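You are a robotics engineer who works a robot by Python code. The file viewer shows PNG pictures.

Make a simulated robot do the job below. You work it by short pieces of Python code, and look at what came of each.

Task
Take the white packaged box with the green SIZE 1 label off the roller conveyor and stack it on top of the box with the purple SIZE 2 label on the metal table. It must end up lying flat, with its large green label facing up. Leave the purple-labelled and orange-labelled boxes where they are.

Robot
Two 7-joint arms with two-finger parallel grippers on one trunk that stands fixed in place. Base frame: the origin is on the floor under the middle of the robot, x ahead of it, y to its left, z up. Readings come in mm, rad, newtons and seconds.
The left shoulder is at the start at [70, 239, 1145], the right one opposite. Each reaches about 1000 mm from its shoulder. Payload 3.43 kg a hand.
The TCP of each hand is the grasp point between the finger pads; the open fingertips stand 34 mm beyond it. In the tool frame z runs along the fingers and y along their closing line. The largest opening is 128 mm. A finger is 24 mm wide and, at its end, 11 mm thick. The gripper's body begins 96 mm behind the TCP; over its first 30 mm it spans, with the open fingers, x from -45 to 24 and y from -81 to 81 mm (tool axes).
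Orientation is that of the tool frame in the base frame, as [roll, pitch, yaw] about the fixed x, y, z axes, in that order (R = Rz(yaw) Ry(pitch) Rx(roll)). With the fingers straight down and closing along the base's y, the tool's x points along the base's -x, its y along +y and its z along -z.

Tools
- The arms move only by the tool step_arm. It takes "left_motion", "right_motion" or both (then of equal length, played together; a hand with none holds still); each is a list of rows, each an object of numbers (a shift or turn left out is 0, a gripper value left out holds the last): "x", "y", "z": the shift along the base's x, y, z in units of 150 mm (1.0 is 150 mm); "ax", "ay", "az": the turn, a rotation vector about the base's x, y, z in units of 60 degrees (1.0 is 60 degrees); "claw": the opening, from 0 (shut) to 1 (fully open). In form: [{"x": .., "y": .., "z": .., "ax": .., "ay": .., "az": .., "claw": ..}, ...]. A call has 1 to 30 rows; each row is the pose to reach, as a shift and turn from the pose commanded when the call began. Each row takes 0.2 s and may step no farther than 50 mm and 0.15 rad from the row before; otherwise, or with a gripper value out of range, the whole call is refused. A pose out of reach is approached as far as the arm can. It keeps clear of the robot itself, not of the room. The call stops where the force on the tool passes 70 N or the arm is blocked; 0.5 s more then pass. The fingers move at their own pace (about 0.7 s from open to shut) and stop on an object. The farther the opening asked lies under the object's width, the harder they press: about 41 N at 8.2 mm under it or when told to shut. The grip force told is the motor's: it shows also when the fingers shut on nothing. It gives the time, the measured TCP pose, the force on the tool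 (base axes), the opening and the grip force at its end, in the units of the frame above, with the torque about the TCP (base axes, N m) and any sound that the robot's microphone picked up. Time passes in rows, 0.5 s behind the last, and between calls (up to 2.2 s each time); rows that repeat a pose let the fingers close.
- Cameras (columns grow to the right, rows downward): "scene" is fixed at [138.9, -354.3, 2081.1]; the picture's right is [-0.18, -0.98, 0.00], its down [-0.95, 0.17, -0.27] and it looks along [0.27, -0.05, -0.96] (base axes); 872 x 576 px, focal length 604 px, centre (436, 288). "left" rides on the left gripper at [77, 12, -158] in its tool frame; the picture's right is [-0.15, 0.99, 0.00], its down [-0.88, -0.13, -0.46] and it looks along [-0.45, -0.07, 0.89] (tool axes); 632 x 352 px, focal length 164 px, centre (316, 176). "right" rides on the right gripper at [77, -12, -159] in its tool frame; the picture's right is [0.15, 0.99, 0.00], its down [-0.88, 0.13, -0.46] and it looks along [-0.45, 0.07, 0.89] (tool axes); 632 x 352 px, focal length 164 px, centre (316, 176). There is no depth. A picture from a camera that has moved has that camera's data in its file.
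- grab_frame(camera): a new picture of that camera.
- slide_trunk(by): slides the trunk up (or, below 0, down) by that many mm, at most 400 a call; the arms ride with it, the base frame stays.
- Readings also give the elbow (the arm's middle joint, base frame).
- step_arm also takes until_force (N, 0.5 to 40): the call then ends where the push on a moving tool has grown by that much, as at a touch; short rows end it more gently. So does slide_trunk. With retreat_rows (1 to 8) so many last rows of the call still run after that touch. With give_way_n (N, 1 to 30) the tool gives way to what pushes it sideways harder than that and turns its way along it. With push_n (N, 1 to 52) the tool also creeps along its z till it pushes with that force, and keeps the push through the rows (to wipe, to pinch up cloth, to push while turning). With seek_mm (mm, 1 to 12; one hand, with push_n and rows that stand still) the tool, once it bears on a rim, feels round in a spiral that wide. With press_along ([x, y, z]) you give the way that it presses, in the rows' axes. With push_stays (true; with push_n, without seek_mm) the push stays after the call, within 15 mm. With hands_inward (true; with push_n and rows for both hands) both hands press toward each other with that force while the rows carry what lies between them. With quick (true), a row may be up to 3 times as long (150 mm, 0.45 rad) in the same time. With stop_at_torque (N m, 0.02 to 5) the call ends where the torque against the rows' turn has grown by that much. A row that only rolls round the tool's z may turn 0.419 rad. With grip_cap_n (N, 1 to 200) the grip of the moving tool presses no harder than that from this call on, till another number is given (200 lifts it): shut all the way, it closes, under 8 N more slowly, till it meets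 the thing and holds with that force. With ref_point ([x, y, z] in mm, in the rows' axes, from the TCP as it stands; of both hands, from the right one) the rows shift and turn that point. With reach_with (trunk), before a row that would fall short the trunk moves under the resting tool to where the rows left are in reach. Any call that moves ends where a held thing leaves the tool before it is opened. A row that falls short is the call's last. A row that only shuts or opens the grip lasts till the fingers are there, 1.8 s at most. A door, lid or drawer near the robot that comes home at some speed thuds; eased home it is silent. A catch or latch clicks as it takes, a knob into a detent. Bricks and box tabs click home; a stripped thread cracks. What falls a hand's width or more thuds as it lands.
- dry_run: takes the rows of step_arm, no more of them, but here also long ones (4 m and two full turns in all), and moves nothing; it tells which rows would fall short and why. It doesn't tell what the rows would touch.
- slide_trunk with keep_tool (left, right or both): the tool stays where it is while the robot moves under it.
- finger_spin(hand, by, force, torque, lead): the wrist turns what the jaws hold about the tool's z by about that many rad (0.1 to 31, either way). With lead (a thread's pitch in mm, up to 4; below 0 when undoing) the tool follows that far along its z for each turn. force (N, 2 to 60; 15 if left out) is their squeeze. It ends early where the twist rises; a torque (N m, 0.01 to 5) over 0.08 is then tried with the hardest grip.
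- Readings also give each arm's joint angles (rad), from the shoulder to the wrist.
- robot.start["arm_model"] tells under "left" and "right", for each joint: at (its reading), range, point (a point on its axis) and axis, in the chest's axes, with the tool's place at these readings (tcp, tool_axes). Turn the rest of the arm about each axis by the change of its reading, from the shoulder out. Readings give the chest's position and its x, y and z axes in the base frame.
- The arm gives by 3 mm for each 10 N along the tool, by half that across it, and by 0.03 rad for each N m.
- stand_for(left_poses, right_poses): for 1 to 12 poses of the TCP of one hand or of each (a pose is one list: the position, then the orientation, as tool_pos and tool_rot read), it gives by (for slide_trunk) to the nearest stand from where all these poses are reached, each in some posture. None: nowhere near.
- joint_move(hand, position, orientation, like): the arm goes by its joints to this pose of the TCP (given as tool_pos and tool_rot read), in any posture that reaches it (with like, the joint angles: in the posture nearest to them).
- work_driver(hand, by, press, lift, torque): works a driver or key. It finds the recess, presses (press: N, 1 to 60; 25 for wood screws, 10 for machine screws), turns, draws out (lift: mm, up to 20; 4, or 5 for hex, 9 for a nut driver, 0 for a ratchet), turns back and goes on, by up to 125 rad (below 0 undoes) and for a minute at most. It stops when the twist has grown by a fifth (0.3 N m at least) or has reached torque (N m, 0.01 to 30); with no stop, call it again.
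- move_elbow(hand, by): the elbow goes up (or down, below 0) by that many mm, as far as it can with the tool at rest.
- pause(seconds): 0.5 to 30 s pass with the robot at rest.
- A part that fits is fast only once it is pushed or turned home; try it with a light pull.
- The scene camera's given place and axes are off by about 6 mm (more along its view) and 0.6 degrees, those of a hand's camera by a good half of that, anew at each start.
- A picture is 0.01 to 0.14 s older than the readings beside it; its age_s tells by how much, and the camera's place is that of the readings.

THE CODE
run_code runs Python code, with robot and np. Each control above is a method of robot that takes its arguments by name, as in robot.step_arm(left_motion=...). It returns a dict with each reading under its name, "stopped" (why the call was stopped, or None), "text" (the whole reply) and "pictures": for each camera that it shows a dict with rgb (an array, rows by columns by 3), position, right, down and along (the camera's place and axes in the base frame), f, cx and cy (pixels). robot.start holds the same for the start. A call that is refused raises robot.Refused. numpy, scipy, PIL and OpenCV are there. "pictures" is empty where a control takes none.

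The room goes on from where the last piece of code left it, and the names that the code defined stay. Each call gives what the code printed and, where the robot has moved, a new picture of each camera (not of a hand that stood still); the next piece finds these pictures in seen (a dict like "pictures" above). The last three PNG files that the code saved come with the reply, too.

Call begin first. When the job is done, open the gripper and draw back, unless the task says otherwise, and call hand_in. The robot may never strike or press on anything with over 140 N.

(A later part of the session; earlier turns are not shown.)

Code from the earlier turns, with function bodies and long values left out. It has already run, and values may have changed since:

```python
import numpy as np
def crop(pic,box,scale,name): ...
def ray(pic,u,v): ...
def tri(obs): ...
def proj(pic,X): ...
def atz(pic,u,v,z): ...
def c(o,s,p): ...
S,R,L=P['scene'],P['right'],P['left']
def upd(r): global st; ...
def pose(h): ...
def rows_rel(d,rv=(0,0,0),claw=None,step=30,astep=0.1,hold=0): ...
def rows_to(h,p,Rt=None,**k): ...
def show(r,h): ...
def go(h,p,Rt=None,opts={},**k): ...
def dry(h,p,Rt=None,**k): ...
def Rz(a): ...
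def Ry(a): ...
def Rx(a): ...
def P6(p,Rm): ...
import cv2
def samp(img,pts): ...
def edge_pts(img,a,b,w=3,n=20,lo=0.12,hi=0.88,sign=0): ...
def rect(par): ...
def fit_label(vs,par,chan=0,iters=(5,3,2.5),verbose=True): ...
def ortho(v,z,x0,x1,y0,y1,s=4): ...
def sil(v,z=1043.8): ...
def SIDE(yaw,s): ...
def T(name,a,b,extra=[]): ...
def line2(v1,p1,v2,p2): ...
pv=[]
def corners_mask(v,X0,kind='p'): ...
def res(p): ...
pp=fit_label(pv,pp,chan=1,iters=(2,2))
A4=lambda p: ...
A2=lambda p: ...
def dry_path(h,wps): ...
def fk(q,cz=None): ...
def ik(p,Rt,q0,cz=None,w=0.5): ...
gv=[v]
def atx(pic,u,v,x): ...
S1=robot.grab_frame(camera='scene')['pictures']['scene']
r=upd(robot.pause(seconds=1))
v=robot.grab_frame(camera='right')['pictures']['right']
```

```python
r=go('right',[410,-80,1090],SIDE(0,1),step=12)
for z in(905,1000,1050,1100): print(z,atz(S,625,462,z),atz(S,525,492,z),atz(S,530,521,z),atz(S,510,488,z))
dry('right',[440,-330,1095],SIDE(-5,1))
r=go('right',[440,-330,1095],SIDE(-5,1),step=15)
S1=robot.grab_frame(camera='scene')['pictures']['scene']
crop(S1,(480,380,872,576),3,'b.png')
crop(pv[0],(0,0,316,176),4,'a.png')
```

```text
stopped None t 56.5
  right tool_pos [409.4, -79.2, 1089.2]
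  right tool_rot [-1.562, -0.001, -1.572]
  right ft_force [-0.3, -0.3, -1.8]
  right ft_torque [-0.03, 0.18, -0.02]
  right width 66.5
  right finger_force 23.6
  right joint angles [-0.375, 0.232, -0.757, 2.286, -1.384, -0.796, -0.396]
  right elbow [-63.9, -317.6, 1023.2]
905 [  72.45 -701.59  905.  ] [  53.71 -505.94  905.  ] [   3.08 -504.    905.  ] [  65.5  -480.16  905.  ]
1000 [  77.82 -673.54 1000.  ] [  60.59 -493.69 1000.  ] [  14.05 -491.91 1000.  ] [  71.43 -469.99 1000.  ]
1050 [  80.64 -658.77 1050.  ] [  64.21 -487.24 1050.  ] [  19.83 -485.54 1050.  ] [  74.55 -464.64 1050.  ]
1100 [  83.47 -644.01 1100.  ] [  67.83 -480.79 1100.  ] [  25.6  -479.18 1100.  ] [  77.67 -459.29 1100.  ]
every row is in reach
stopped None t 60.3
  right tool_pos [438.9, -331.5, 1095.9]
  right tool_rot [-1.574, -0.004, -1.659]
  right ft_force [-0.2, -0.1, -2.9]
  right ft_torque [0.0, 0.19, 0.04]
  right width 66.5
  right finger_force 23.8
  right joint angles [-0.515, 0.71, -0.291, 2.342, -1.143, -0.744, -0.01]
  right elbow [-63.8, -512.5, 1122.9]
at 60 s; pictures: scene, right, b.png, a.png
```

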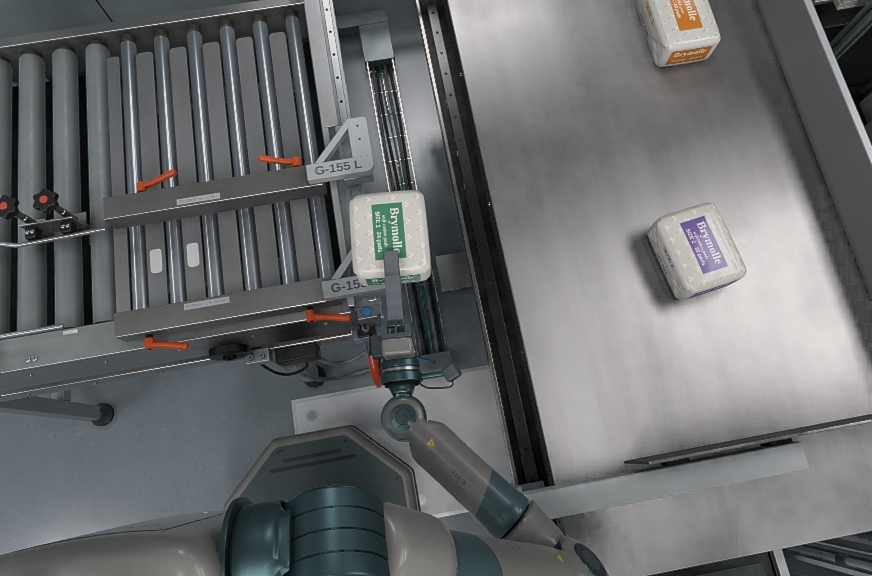

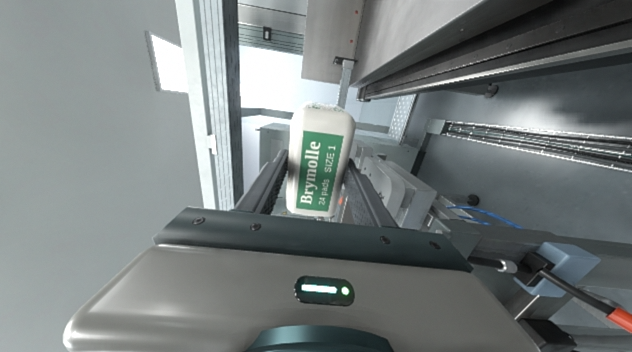

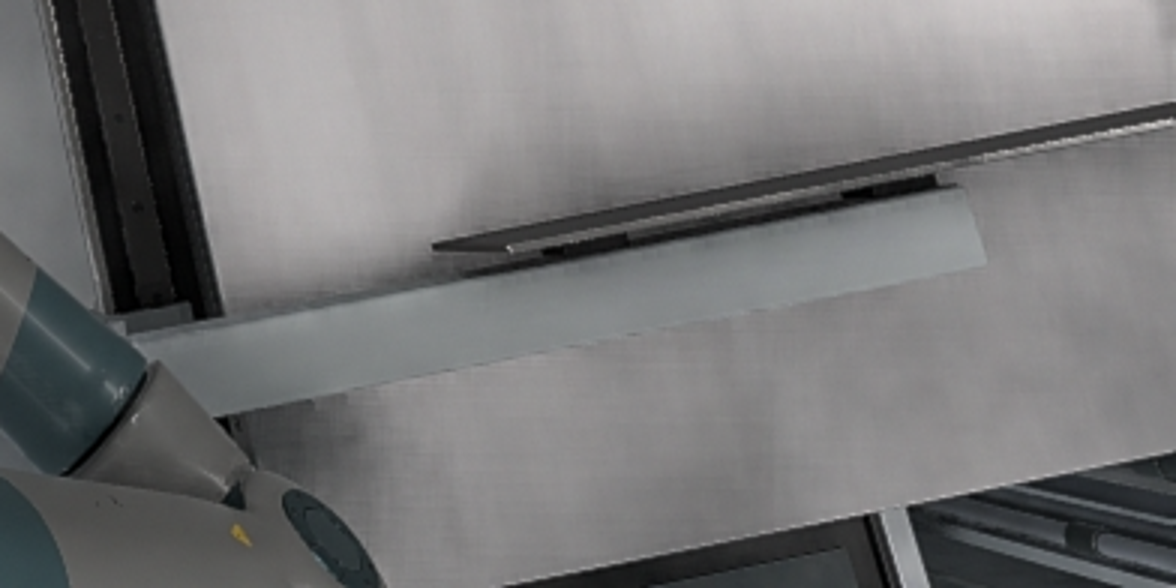

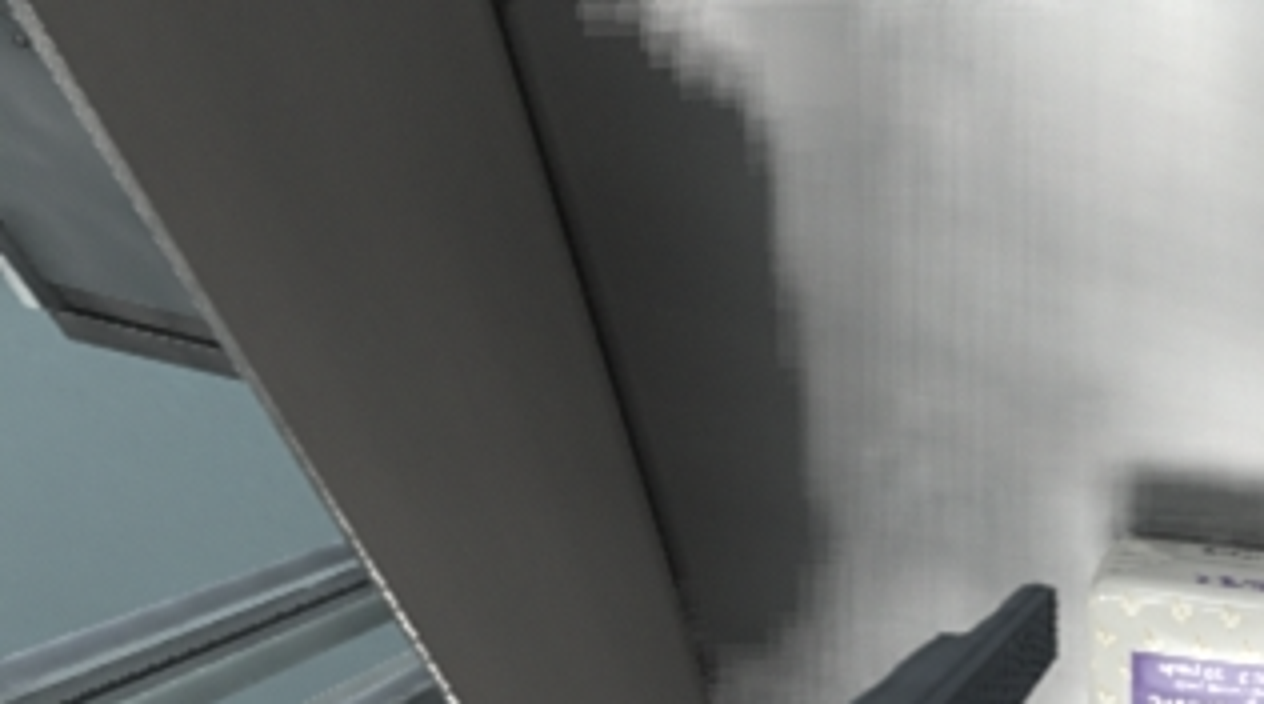

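```python
r=upd(robot.move_elbow(hand='right',by=100));show(r,'right')
dry('right',[480,-540,1100],SIDE(-30,1))
r=go('right',[480,-540,1100],SIDE(-30,1),step=15,astep=0.05)
```

```text
stopped None t 62.5
  right tool_pos [441.1, -330.3, 1096.3]
  right tool_rot [-1.579, 0.003, -1.66]
  right ft_force [-0.5, 0.7, -1.5]
  right ft_torque [-0.03, 0.17, 0.02]
  right width 66.5
  right finger_force 23.9
  right joint angles [0.175, 1.136, -1.302, 2.342, -1.175, -1.403, 0.312]
  right elbow [114.7, -616.8, 1218.8]
every row is in reach
stopped None t 66.0
  right tool_pos [478.3, -540.2, 1101.6]
  right tool_rot [-1.569, 0.004, -2.093]
  right ft_force [0.5, 0.4, -2.7]
  right ft_torque [0.09, 0.18, 0.0]
  right width 66.5
  right finger_force 24.3
  right joint angles [0.185, 1.312, -1.127, 2.136, -0.862, -1.52, 0.559]
  right elbow [105.9, -646.1, 1292.9]
at 66 s; pictures: scene, right
```

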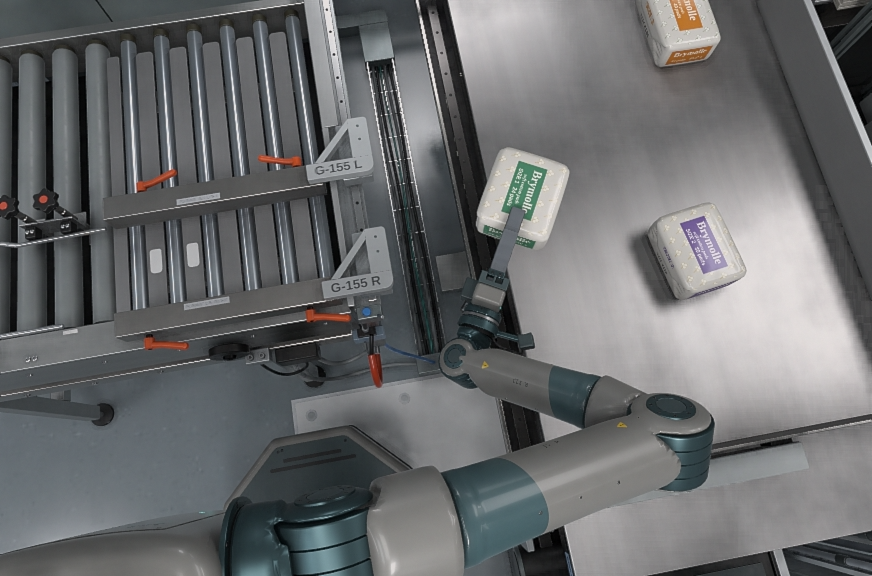

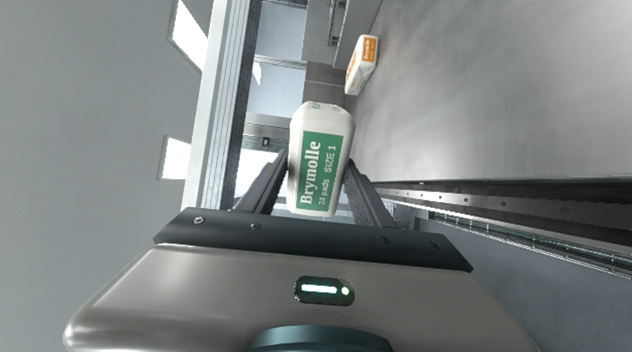

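```python
YAW=-81.5;RP=SIDE(YAW,1);D=RP.as_matrix()[:,2];LAT=np.array([-D[1],D[0],0]);PC=np.array([436.2,-933.3,0])
def at(back,z,lat=0): return PC-back*D+lat*LAT+[0,0,z]
dry('right',at(170,1090),RP)
r=go('right',at(170,1090),RP,step=12,astep=0.05)
r=go('right',at(170,1040),RP,step=12,hold=2)
v=robot.grab_frame(camera='right')['pictures']['right'];qv=[v]
crop(v,(216,40,456,240),5,'a.png')
```

```text
every row is in reach
stopped None t 70.6
  right tool_pos [412.0, -765.0, 1088.4]
  right tool_rot [-1.566, 0.003, -2.991]
  right ft_force [0.3, 1.1, -3.2]
  right ft_torque [0.15, 0.07, -0.01]
  right width 66.5
  right finger_force 24.3
  right joint angles [0.251, 1.267, -0.951, 1.733, -0.283, -1.854, 0.614]
  right elbow [123.6, -640.4, 1282.0]
stopped None t 72.1
  right tool_pos [411.6, -766.7, 1040.3]
  right tool_rot [-1.573, -0.007, -2.992]
  right ft_force [1.4, -0.1, -2.4]
  right ft_torque [0.18, 0.05, -0.04]
  right width 66.5
  right finger_force 23.6
  right joint angles [0.232, 1.185, -0.967, 1.616, -0.321, -1.806, 0.651]
  right elbow [132.9, -624.3, 1249.4]
at 72 s; pictures: scene, right, a.png
```

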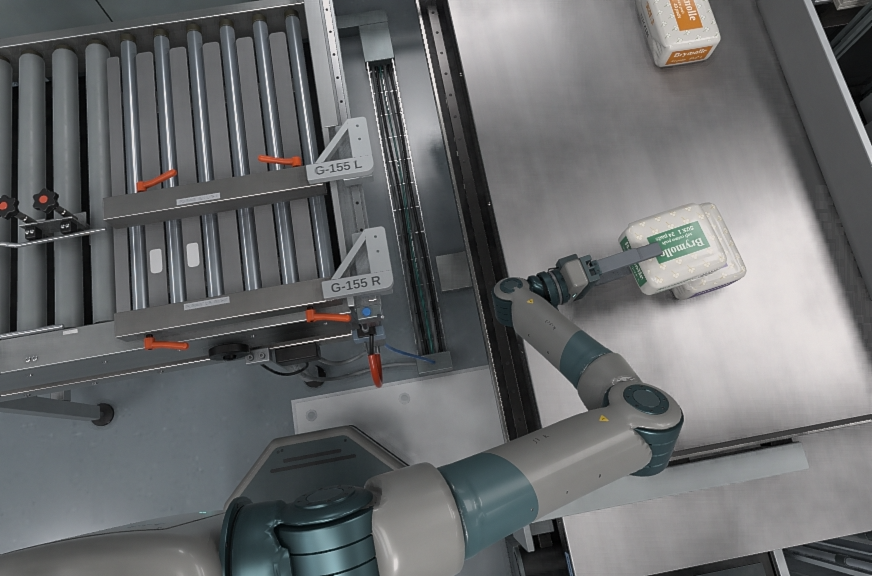

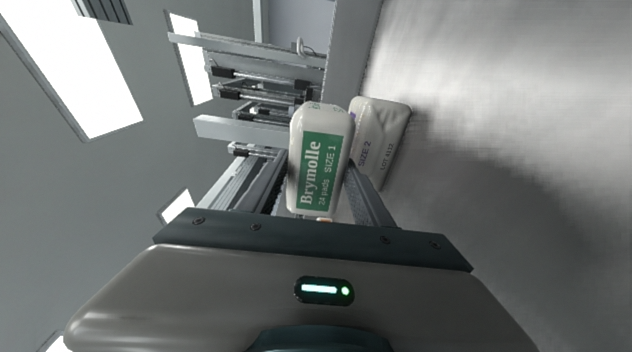

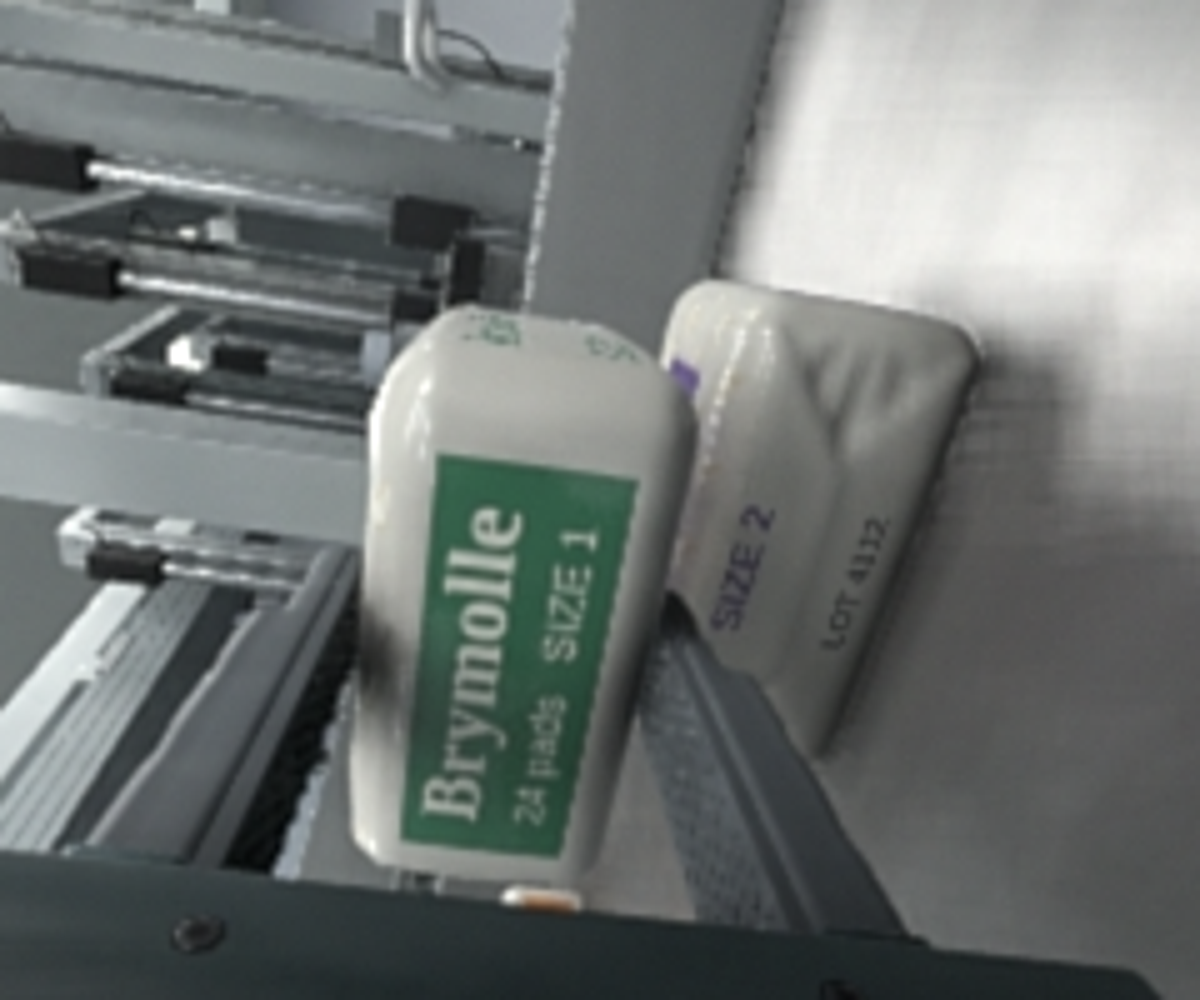

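```python
Q=lambda p:(qv[0],*c((216,40),5,p))
def loc(X): X=np.array(X);return np.array([-(X-PC)@D,(X-PC)@LAT,X[2]])
for n,o in [('S',[A4((663,440)),Q((724,630))]),('2',[A4((447,412)),Q((762,508))]),('L',[A4((690,293)),Q((831,650))]),('12',[A4((467,265)),Q((880,519))])]:
    X,e=tri(o);print(n,loc(X),e)
print([loc(X) for X in rect(pp)]);print([(proj(qv[0],X)-[216,40])*5 for X in rect(pp)])
print(loc(pose('right')[0]))
```

```text
S [ 65.24  22.86 957.07] [0.3, 0.3]
2 [ 65.08 -21.19 957.08] [0.7, 0.7]
L [ 63.62  25.38 916.53] [0.1, 0.1]
12 [ 62.85 -22.96 916.51] [0.5, 0.5]
[array([ 26.01,  54.8 , 977.51]), array([-26.11,  54.77, 977.51]), array([-26.05, -54.74, 977.51]), array([ 26.07, -54.71, 977.51])]
[array([629.84, 654.51]), array([613.82, 606.17]), array([672.51, 356.74]), array([700.89, 372.88])]
[ 168.41    0.3  1040.3 ]
at 72 s; pictures: none, as the robot has not moved
```

```python
r=go('right',at(106,1032),RP,step=10,hold=2);print(loc(pose('right')[0]))
r=upd(robot.pause(seconds=1));print(r['right_ft_force'],r['right_ft_torque'])
r=go('right',at(106,1018),RP,step=5,hold=1,opts=dict(until_force=3));print(loc(pose('right')[0]))
v=robot.grab_frame(camera='right')['pictures']['right'];qv.append(v)
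crop(v,(236,40,476,240),5,'a.png')
```

```text
stopped None t 74.5
  right tool_pos [419.5, -827.8, 1032.3]
  right tool_rot [-1.574, 0.003, -2.996]
  right ft_force [0.5, -0.1, -2.7]
  right ft_torque [0.18, 0.05, 0.03]
  right width 66.5
  right finger_force 23.9
  right joint angles [0.248, 1.182, -0.942, 1.428, -0.312, -1.628, 0.682]
  right elbow [134.0, -627.5, 1247.5]
[ 106.81   -0.92 1032.3 ]
[-0.6, 0.4, -3.2] [0.17, 0.02, -0.01]
stopped None t 76.7
  right tool_pos [418.1, -828.9, 1016.0]
  right tool_rot [-1.57, 0.002, -2.992]
  right ft_force [-0.7, -1.0, -2.5]
  right ft_torque [0.13, 0.03, -0.01]
  right width 66.5
  right finger_force 24.1
  right joint angles [0.243, 1.152, -0.949, 1.381, -0.337, -1.606, 0.702]
  right elbow [136.4, -622.0, 1239.4]
[ 105.93   -2.47 1016.  ]
at 77 s; pictures: scene, right, a.png
```

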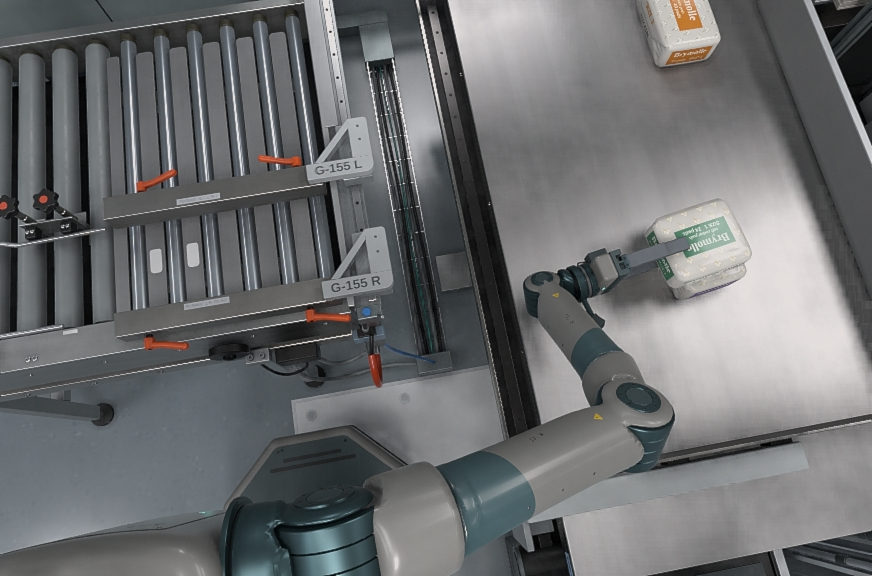

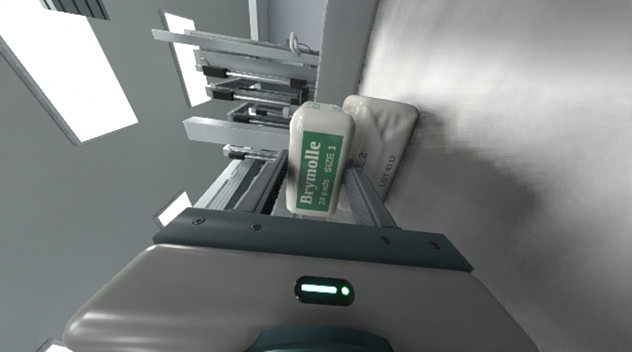

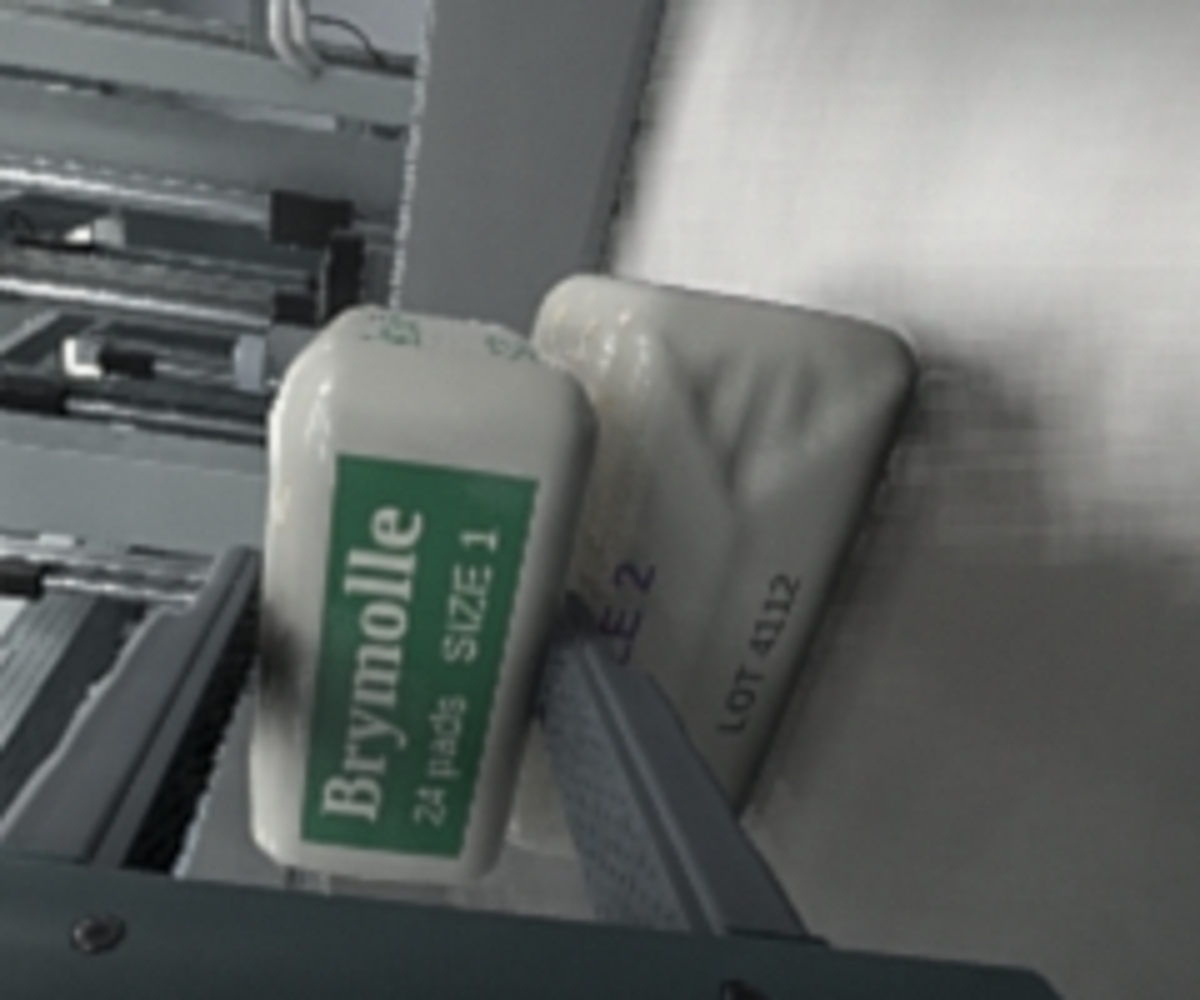

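```python
r=upd(robot.step_arm(right_motion=rows_rel(np.array([0,0,-16])+1.0*LAT,step=1.5),until_force=2.5));show(r,'right');print(loc(pose('right')[0]))
r=upd(robot.pause(seconds=1));print(r['right_ft_force'],r['right_ft_torque'])
v=robot.grab_frame(camera='right')['pictures']['right'];qv.append(v)
crop(v,(236,40,476,240),5,'a.png')
```

```text
stopped stopped in row 6 (right hand): the force on the tool changed by as much as was asked; the commanded pose now lies on the row's line, as far along as the tool got t 78.4
  right tool_pos [419.8, -828.1, 1012.5]
  right tool_rot [-1.565, 0.004, -2.989]
  right ft_force [0.9, 0.0, 0.6]
  right ft_torque [0.04, -0.12, 0.0]
  right width 66.5
  right finger_force 24.4
  right joint angles [0.243, 1.14, -0.949, 1.363, -0.347, -1.602, 0.709]
  right elbow [137.5, -619.9, 1232.8]
[ 106.47   -0.67 1012.5 ]
[-0.2, -1.3, 0.6] [0.07, -0.14, 0.01]
at 79 s; pictures: scene, right, a.png
```

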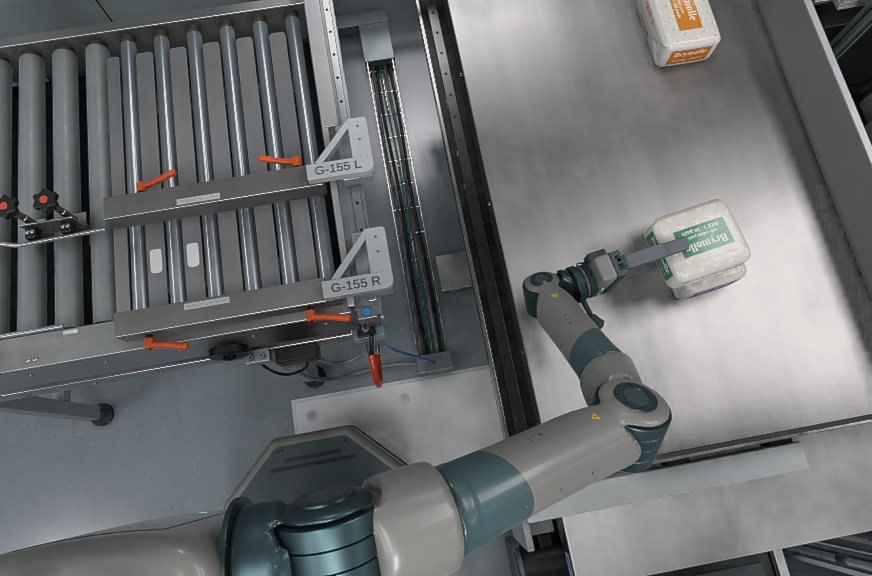

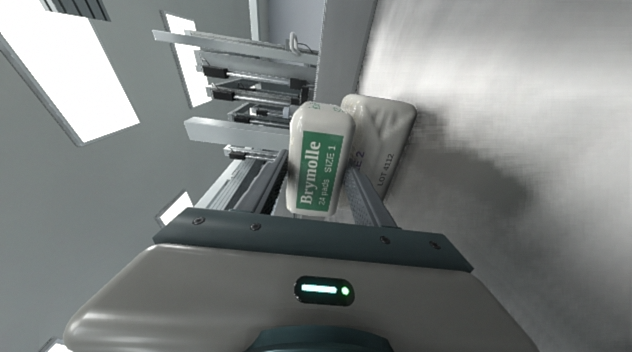

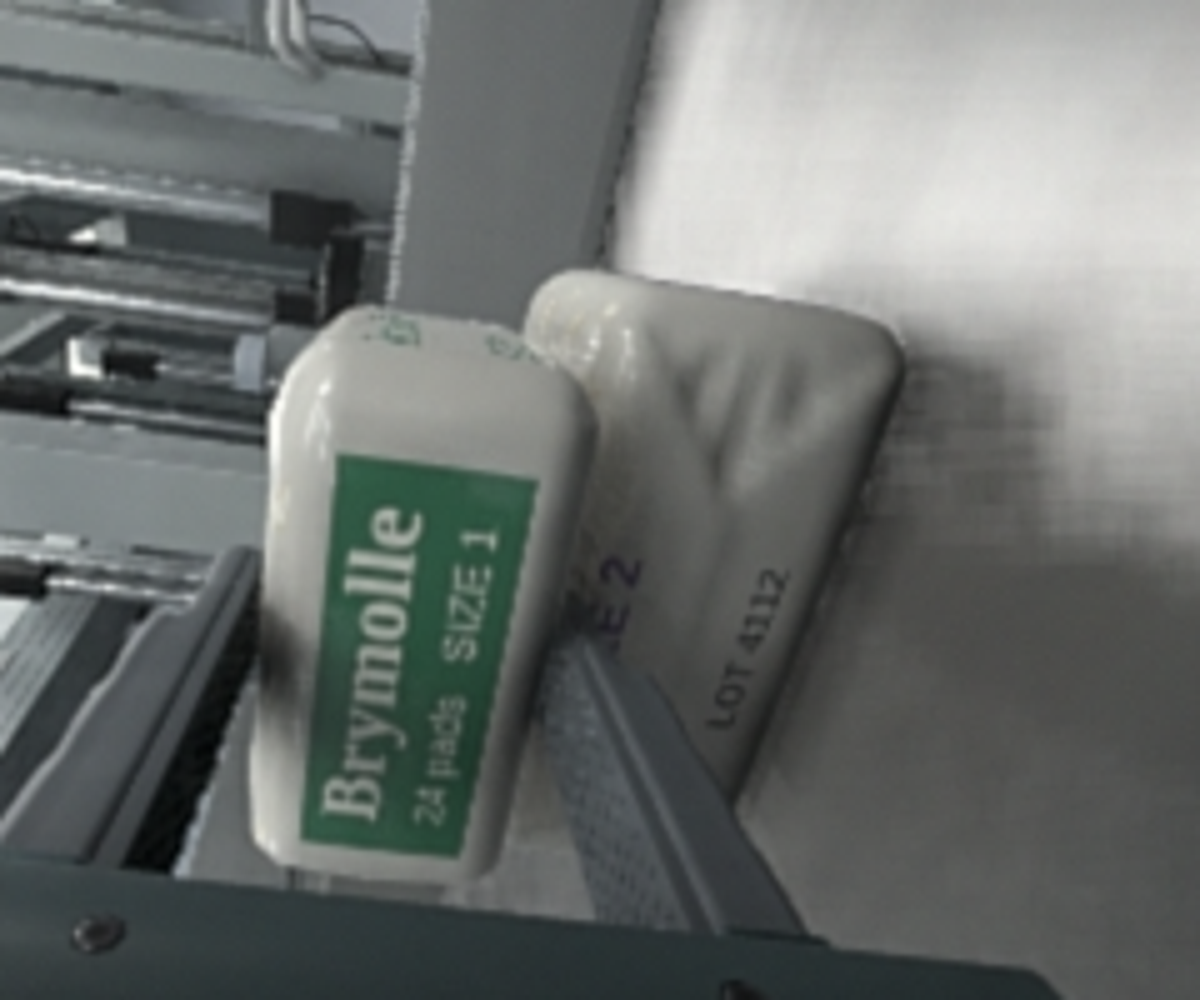

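```python
r=upd(robot.step_arm(right_motion=[{'claw':x} for x in (0.5,0.54,0.57,0.6,0.64,0.68,0.7,0.7,0.7)]));show(r,'right')
v=robot.grab_frame(camera='right')['pictures']['right'];qv.append(v)
crop(v,(236,40,476,240),5,'a.png')
```

```text
stopped None t 82.2
  right tool_pos [419.9, -827.9, 1012.4]
  right tool_rot [-1.565, 0.002, -2.991]
  right ft_force [-0.6, 0.5, 0.4]
  right ft_torque [0.0, 0.0, -0.02]
  right width 89.4
  right finger_force 0.1
  right joint angles [0.243, 1.14, -0.949, 1.363, -0.347, -1.602, 0.703]
  right elbow [136.3, -617.9, 1234.9]
at 82 s; pictures: scene, right, a.png
```

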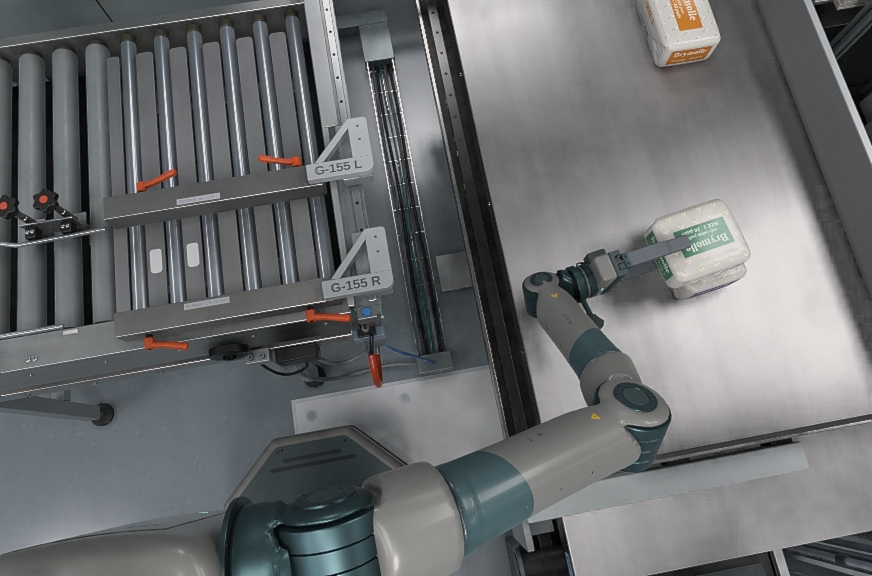

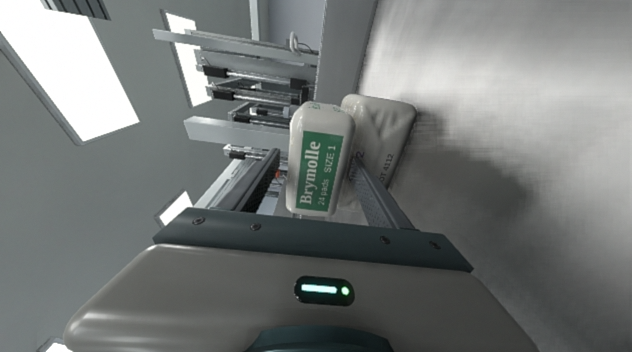

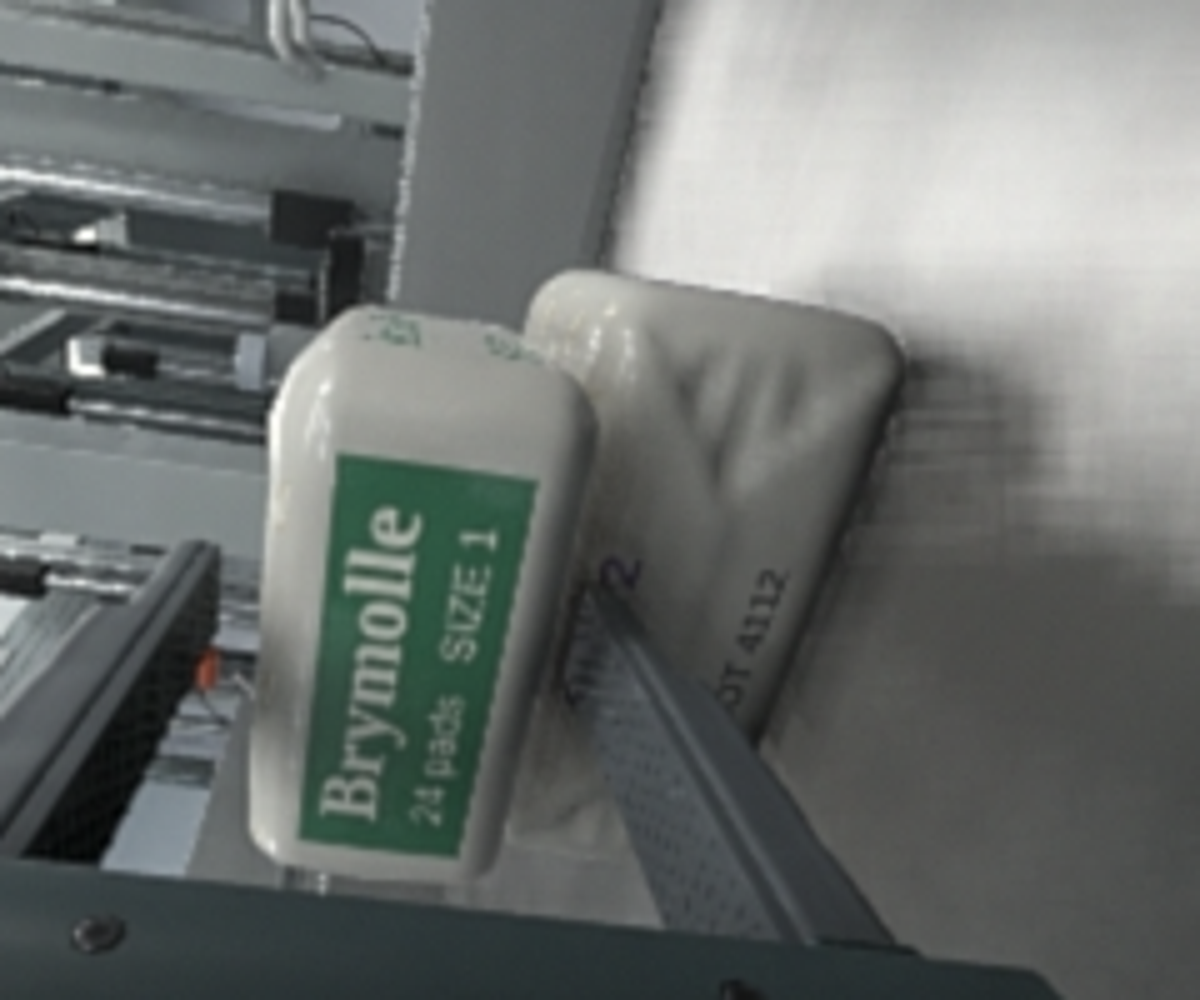

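```python
r=go('right',at(165,1012.4),RP,step=8,hold=1);print(loc(pose('right')[0]))
r=go('right',at(165,1006,0.5),RP,step=8,claw=0.04,hold=5);print(loc(pose('right')[0]))
S2=robot.grab_frame(camera='scene')['pictures']['scene']
crop(S2,(620,180,780,320),6,'b.png')
def green_scene(Sx,guess):
    Cc=corners_mask(Sx,rect(guess),kind='g')
    X=np.array([atz(Sx,*q,1045) for q in Cc])
    e=(X[0]+X[1]-X[2]-X[3]);return X.mean(0),np.degrees(np.arctan2(e[1],e[0]))
g0=green_scene(S2,[436,-905,1045,-81.5,100,52]);print(g0,loc(g0[0]))
Cp=corners_mask(S,rect([440,-938,978,8.5,110,52]));PS=np.mean([atz(S,*q,979) for q in Cp],0);print(PS,loc(PS))
```

```text
stopped None t 84.3
  right tool_pos [411.0, -769.6, 1011.3]
  right tool_rot [-1.575, -0.001, -2.996]
  right ft_force [0.2, -0.1, -0.2]
  right ft_torque [-0.01, 0.01, -0.01]
  right width 89.4
  right finger_force 0.0
  right joint angles [0.211, 1.127, -0.944, 1.525, -0.354, -1.763, 0.67]
  right elbow [129.3, -614.3, 1227.1]
[ 165.63   -0.73 1011.3 ]
stopped None t 86.0
  right tool_pos [412.3, -770.6, 1006.1]
  right tool_rot [-1.573, -0.003, -2.997]
  right ft_force [0.7, 0.3, -0.5]
  right ft_torque [-0.03, 0.01, -0.02]
  right width 33.2
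  right finger_force 0.0
  right joint angles [0.215, 1.112, -0.946, 1.503, -0.365, -1.756, 0.67]
  right elbow [134.2, -608.9, 1223.6]
[ 164.45    0.41 1006.1 ]
(array([ 437.35, -904.95, 1045.  ]), np.float64(-81.48098624132767)) [  27.87    5.33 1045.  ]
[ 441.77 -935.74  979.  ] [ -3.23   5.15 979.  ]
at 87 s; pictures: scene, right, b.png
```

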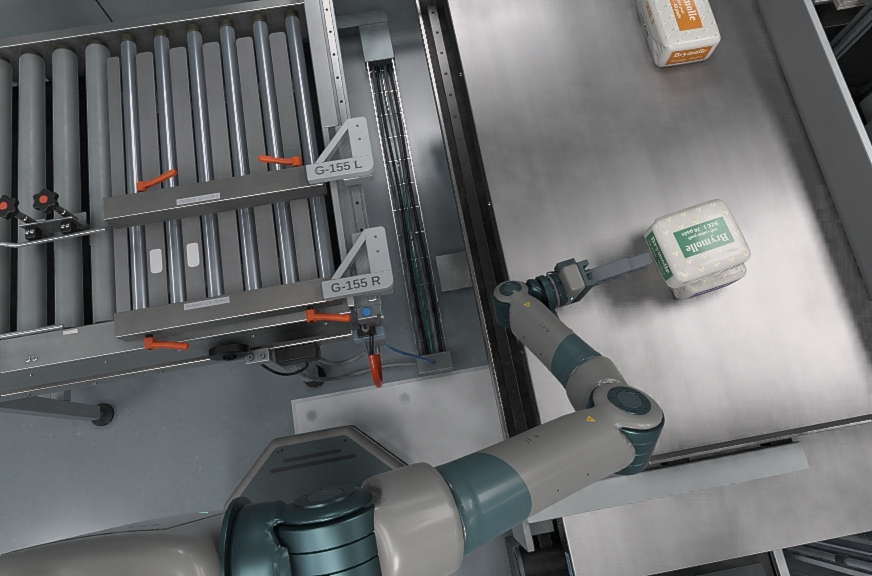

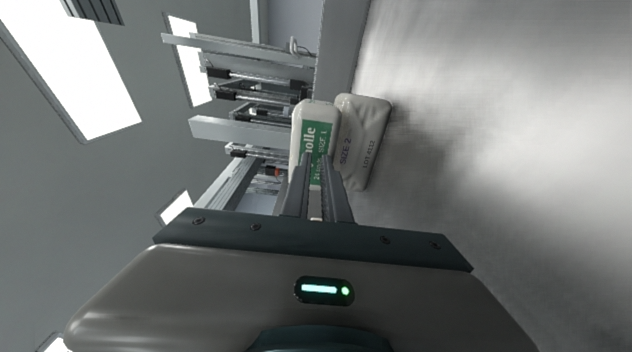

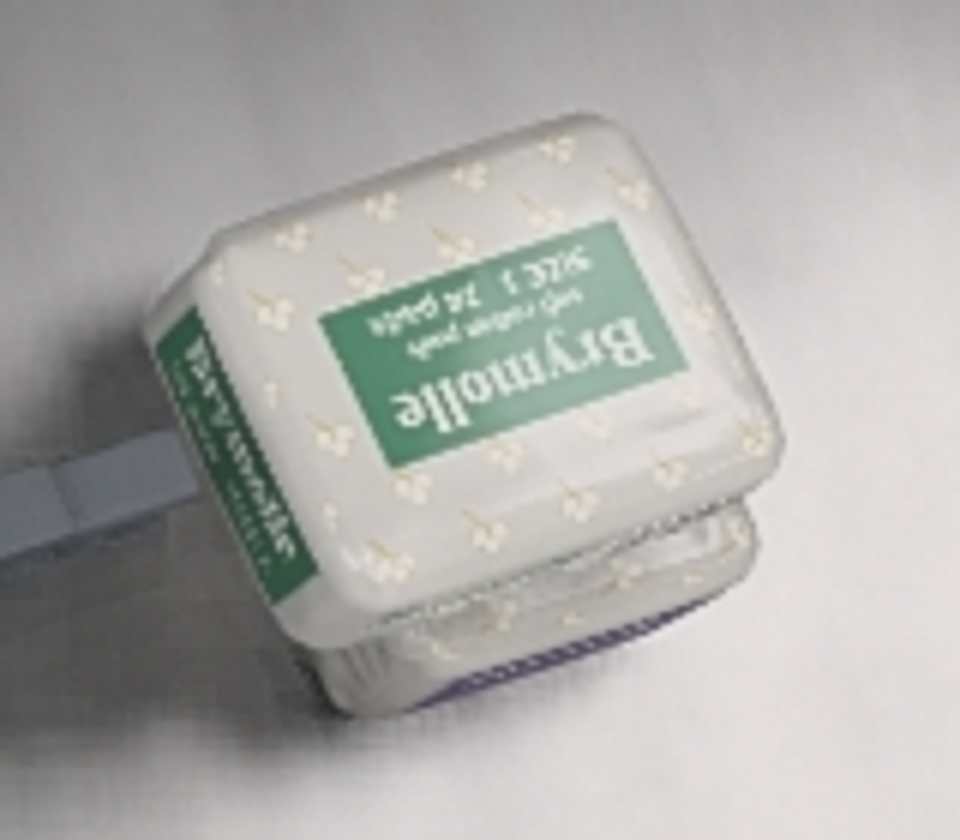

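```python
r=upd(robot.pause(seconds=1));print(r['right_width'])
r=go('right',at(128,1005,0.5),RP,step=3,opts=dict(until_force=7));print(loc(pose('right')[0]))
S3=robot.grab_frame(camera='scene')['pictures']['scene']
crop(S3,(620,180,780,320),6,'b.png')
g1=green_scene(S3,[439,-920,1045,-81.5,100,52]);print(g1,loc(g1[0])-loc(PS))
def shift(A,B,box):
    a=cv2.cvtColor(A['rgb'],cv2.COLOR_RGB2GRAY).astype(np.float32);b=cv2.cvtColor(B['rgb'],cv2.COLOR_RGB2GRAY).astype(np.float32)
    x0,y0,x1,y1=box;s=6;m=6
    ta=cv2.resize(a[y0:y1,x0:x1],None,fx=s,fy=s,interpolation=cv2.INTER_CUBIC)
    tb=cv2.resize(b[y0-m:y1+m,x0-m:x1+m],None,fx=s,fy=s,interpolation=cv2.INTER_CUBIC)
    rr=cv2.matchTemplate(tb,ta,cv2.TM_CCOEFF_NORMED);k=np.unravel_index(np.argmax(rr),rr.shape)
    return (k[1]/s-m,k[0]/s-m,round(float(rr.max()),2))
print('purple shift px',shift(S,S3,(672,289,705,304)))
```

```text
4.8
stopped None t 90.6
  right tool_pos [419.2, -806.2, 1005.3]
  right tool_rot [-1.578, 0.002, -2.987]
  right ft_force [0.5, 0.9, -0.1]
  right ft_torque [-0.04, 0.01, -0.01]
  right width 4.8
  right finger_force 0.2
  right joint angles [0.222, 1.122, -0.93, 1.41, -0.358, -1.648, 0.689]
  right elbow [134.7, -611.9, 1224.0]
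[ 128.22    1.97 1005.3 ]
(array([ 439.85, -920.37, 1045.  ]), np.float64(-81.45200646437759)) [15.48  0.37 66.  ]
purple shift px (np.float64(0.0), np.float64(0.0), 0.99)
at 91 s; pictures: scene, right, b.png
```

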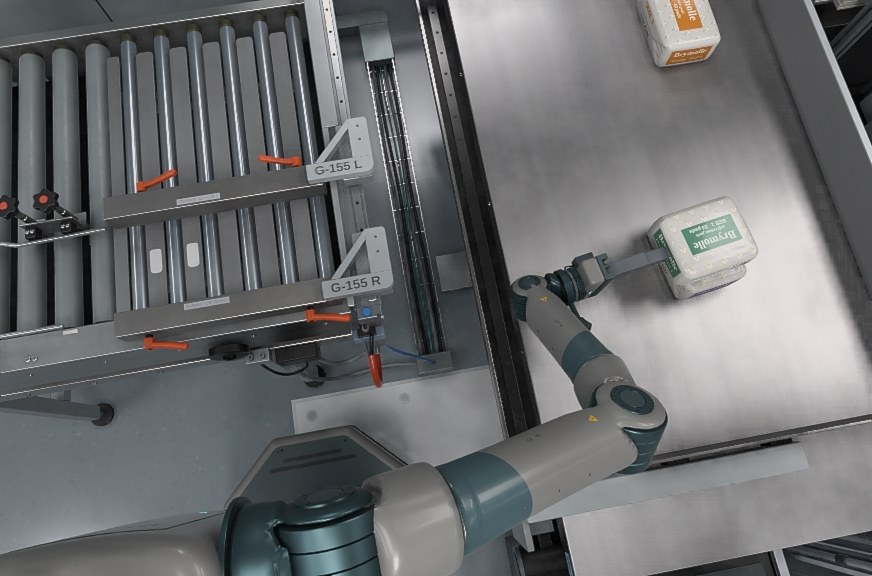

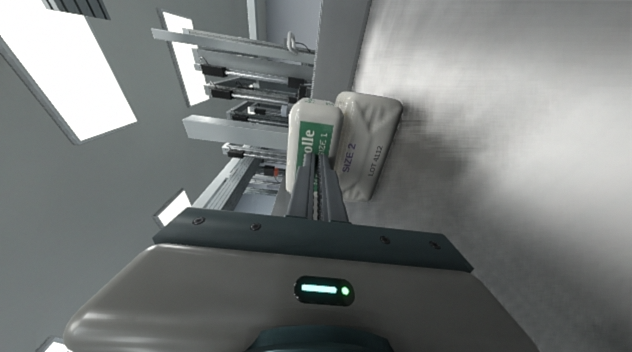

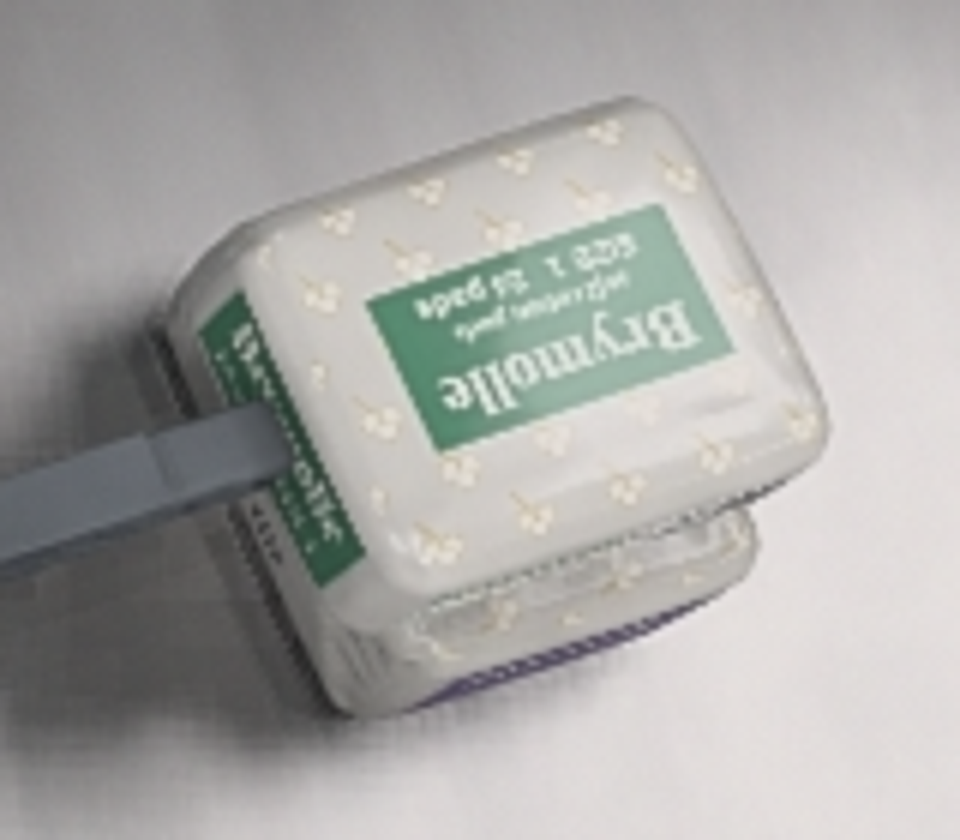

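```python
r=upd(robot.step_arm(right_motion=rows_rel(17*D,step=3),until_force=7));show(r,'right');print(loc(pose('right')[0]))
r=upd(robot.step_arm(right_motion=rows_rel(-70*D,step=10,hold=1)));print(loc(pose('right')[0]))
S4=robot.grab_frame(camera='scene')['pictures']['scene']
crop(S4,(620,180,780,320),6,'b.png')
g1=green_scene(S4,[442,-937,1045,-81.5,100,52]);print(g1,loc(g1[0])-loc(PS))
print('purple shift px',shift(S,S4,(672,289,705,304)),'orange',shift(S,S4,(645,10,720,70)))
v=robot.grab_frame(camera='right')['pictures']['right'];qv.append(v)
crop(v,(236,40,476,240),5,'a.png')
```

```text
stopped None t 92.4
  right tool_pos [420.1, -823.7, 1005.5]
  right tool_rot [-1.578, 0.002, -2.987]
  right ft_force [-0.3, 0.5, 1.2]
  right ft_torque [-0.03, 0.0, -0.01]
  right width 4.9
  right finger_force 0.3
  right joint angles [0.229, 1.124, -0.925, 1.361, -0.358, -1.597, 0.696]
  right elbow [136.3, -613.2, 1226.2]
[ 110.78    0.28 1005.5 ]
[ 181.39    0.72 1005.7 ]
(array([ 442.3 , -937.96, 1045.  ]), np.float64(-81.115244695367)) [-2.27  0.19 66.  ]
purple shift px (np.float64(0.0), np.float64(0.0), 0.99) orange (np.float64(0.0), np.float64(0.0), 1.0)
at 94 s; pictures: scene, right, b.png, a.png
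```

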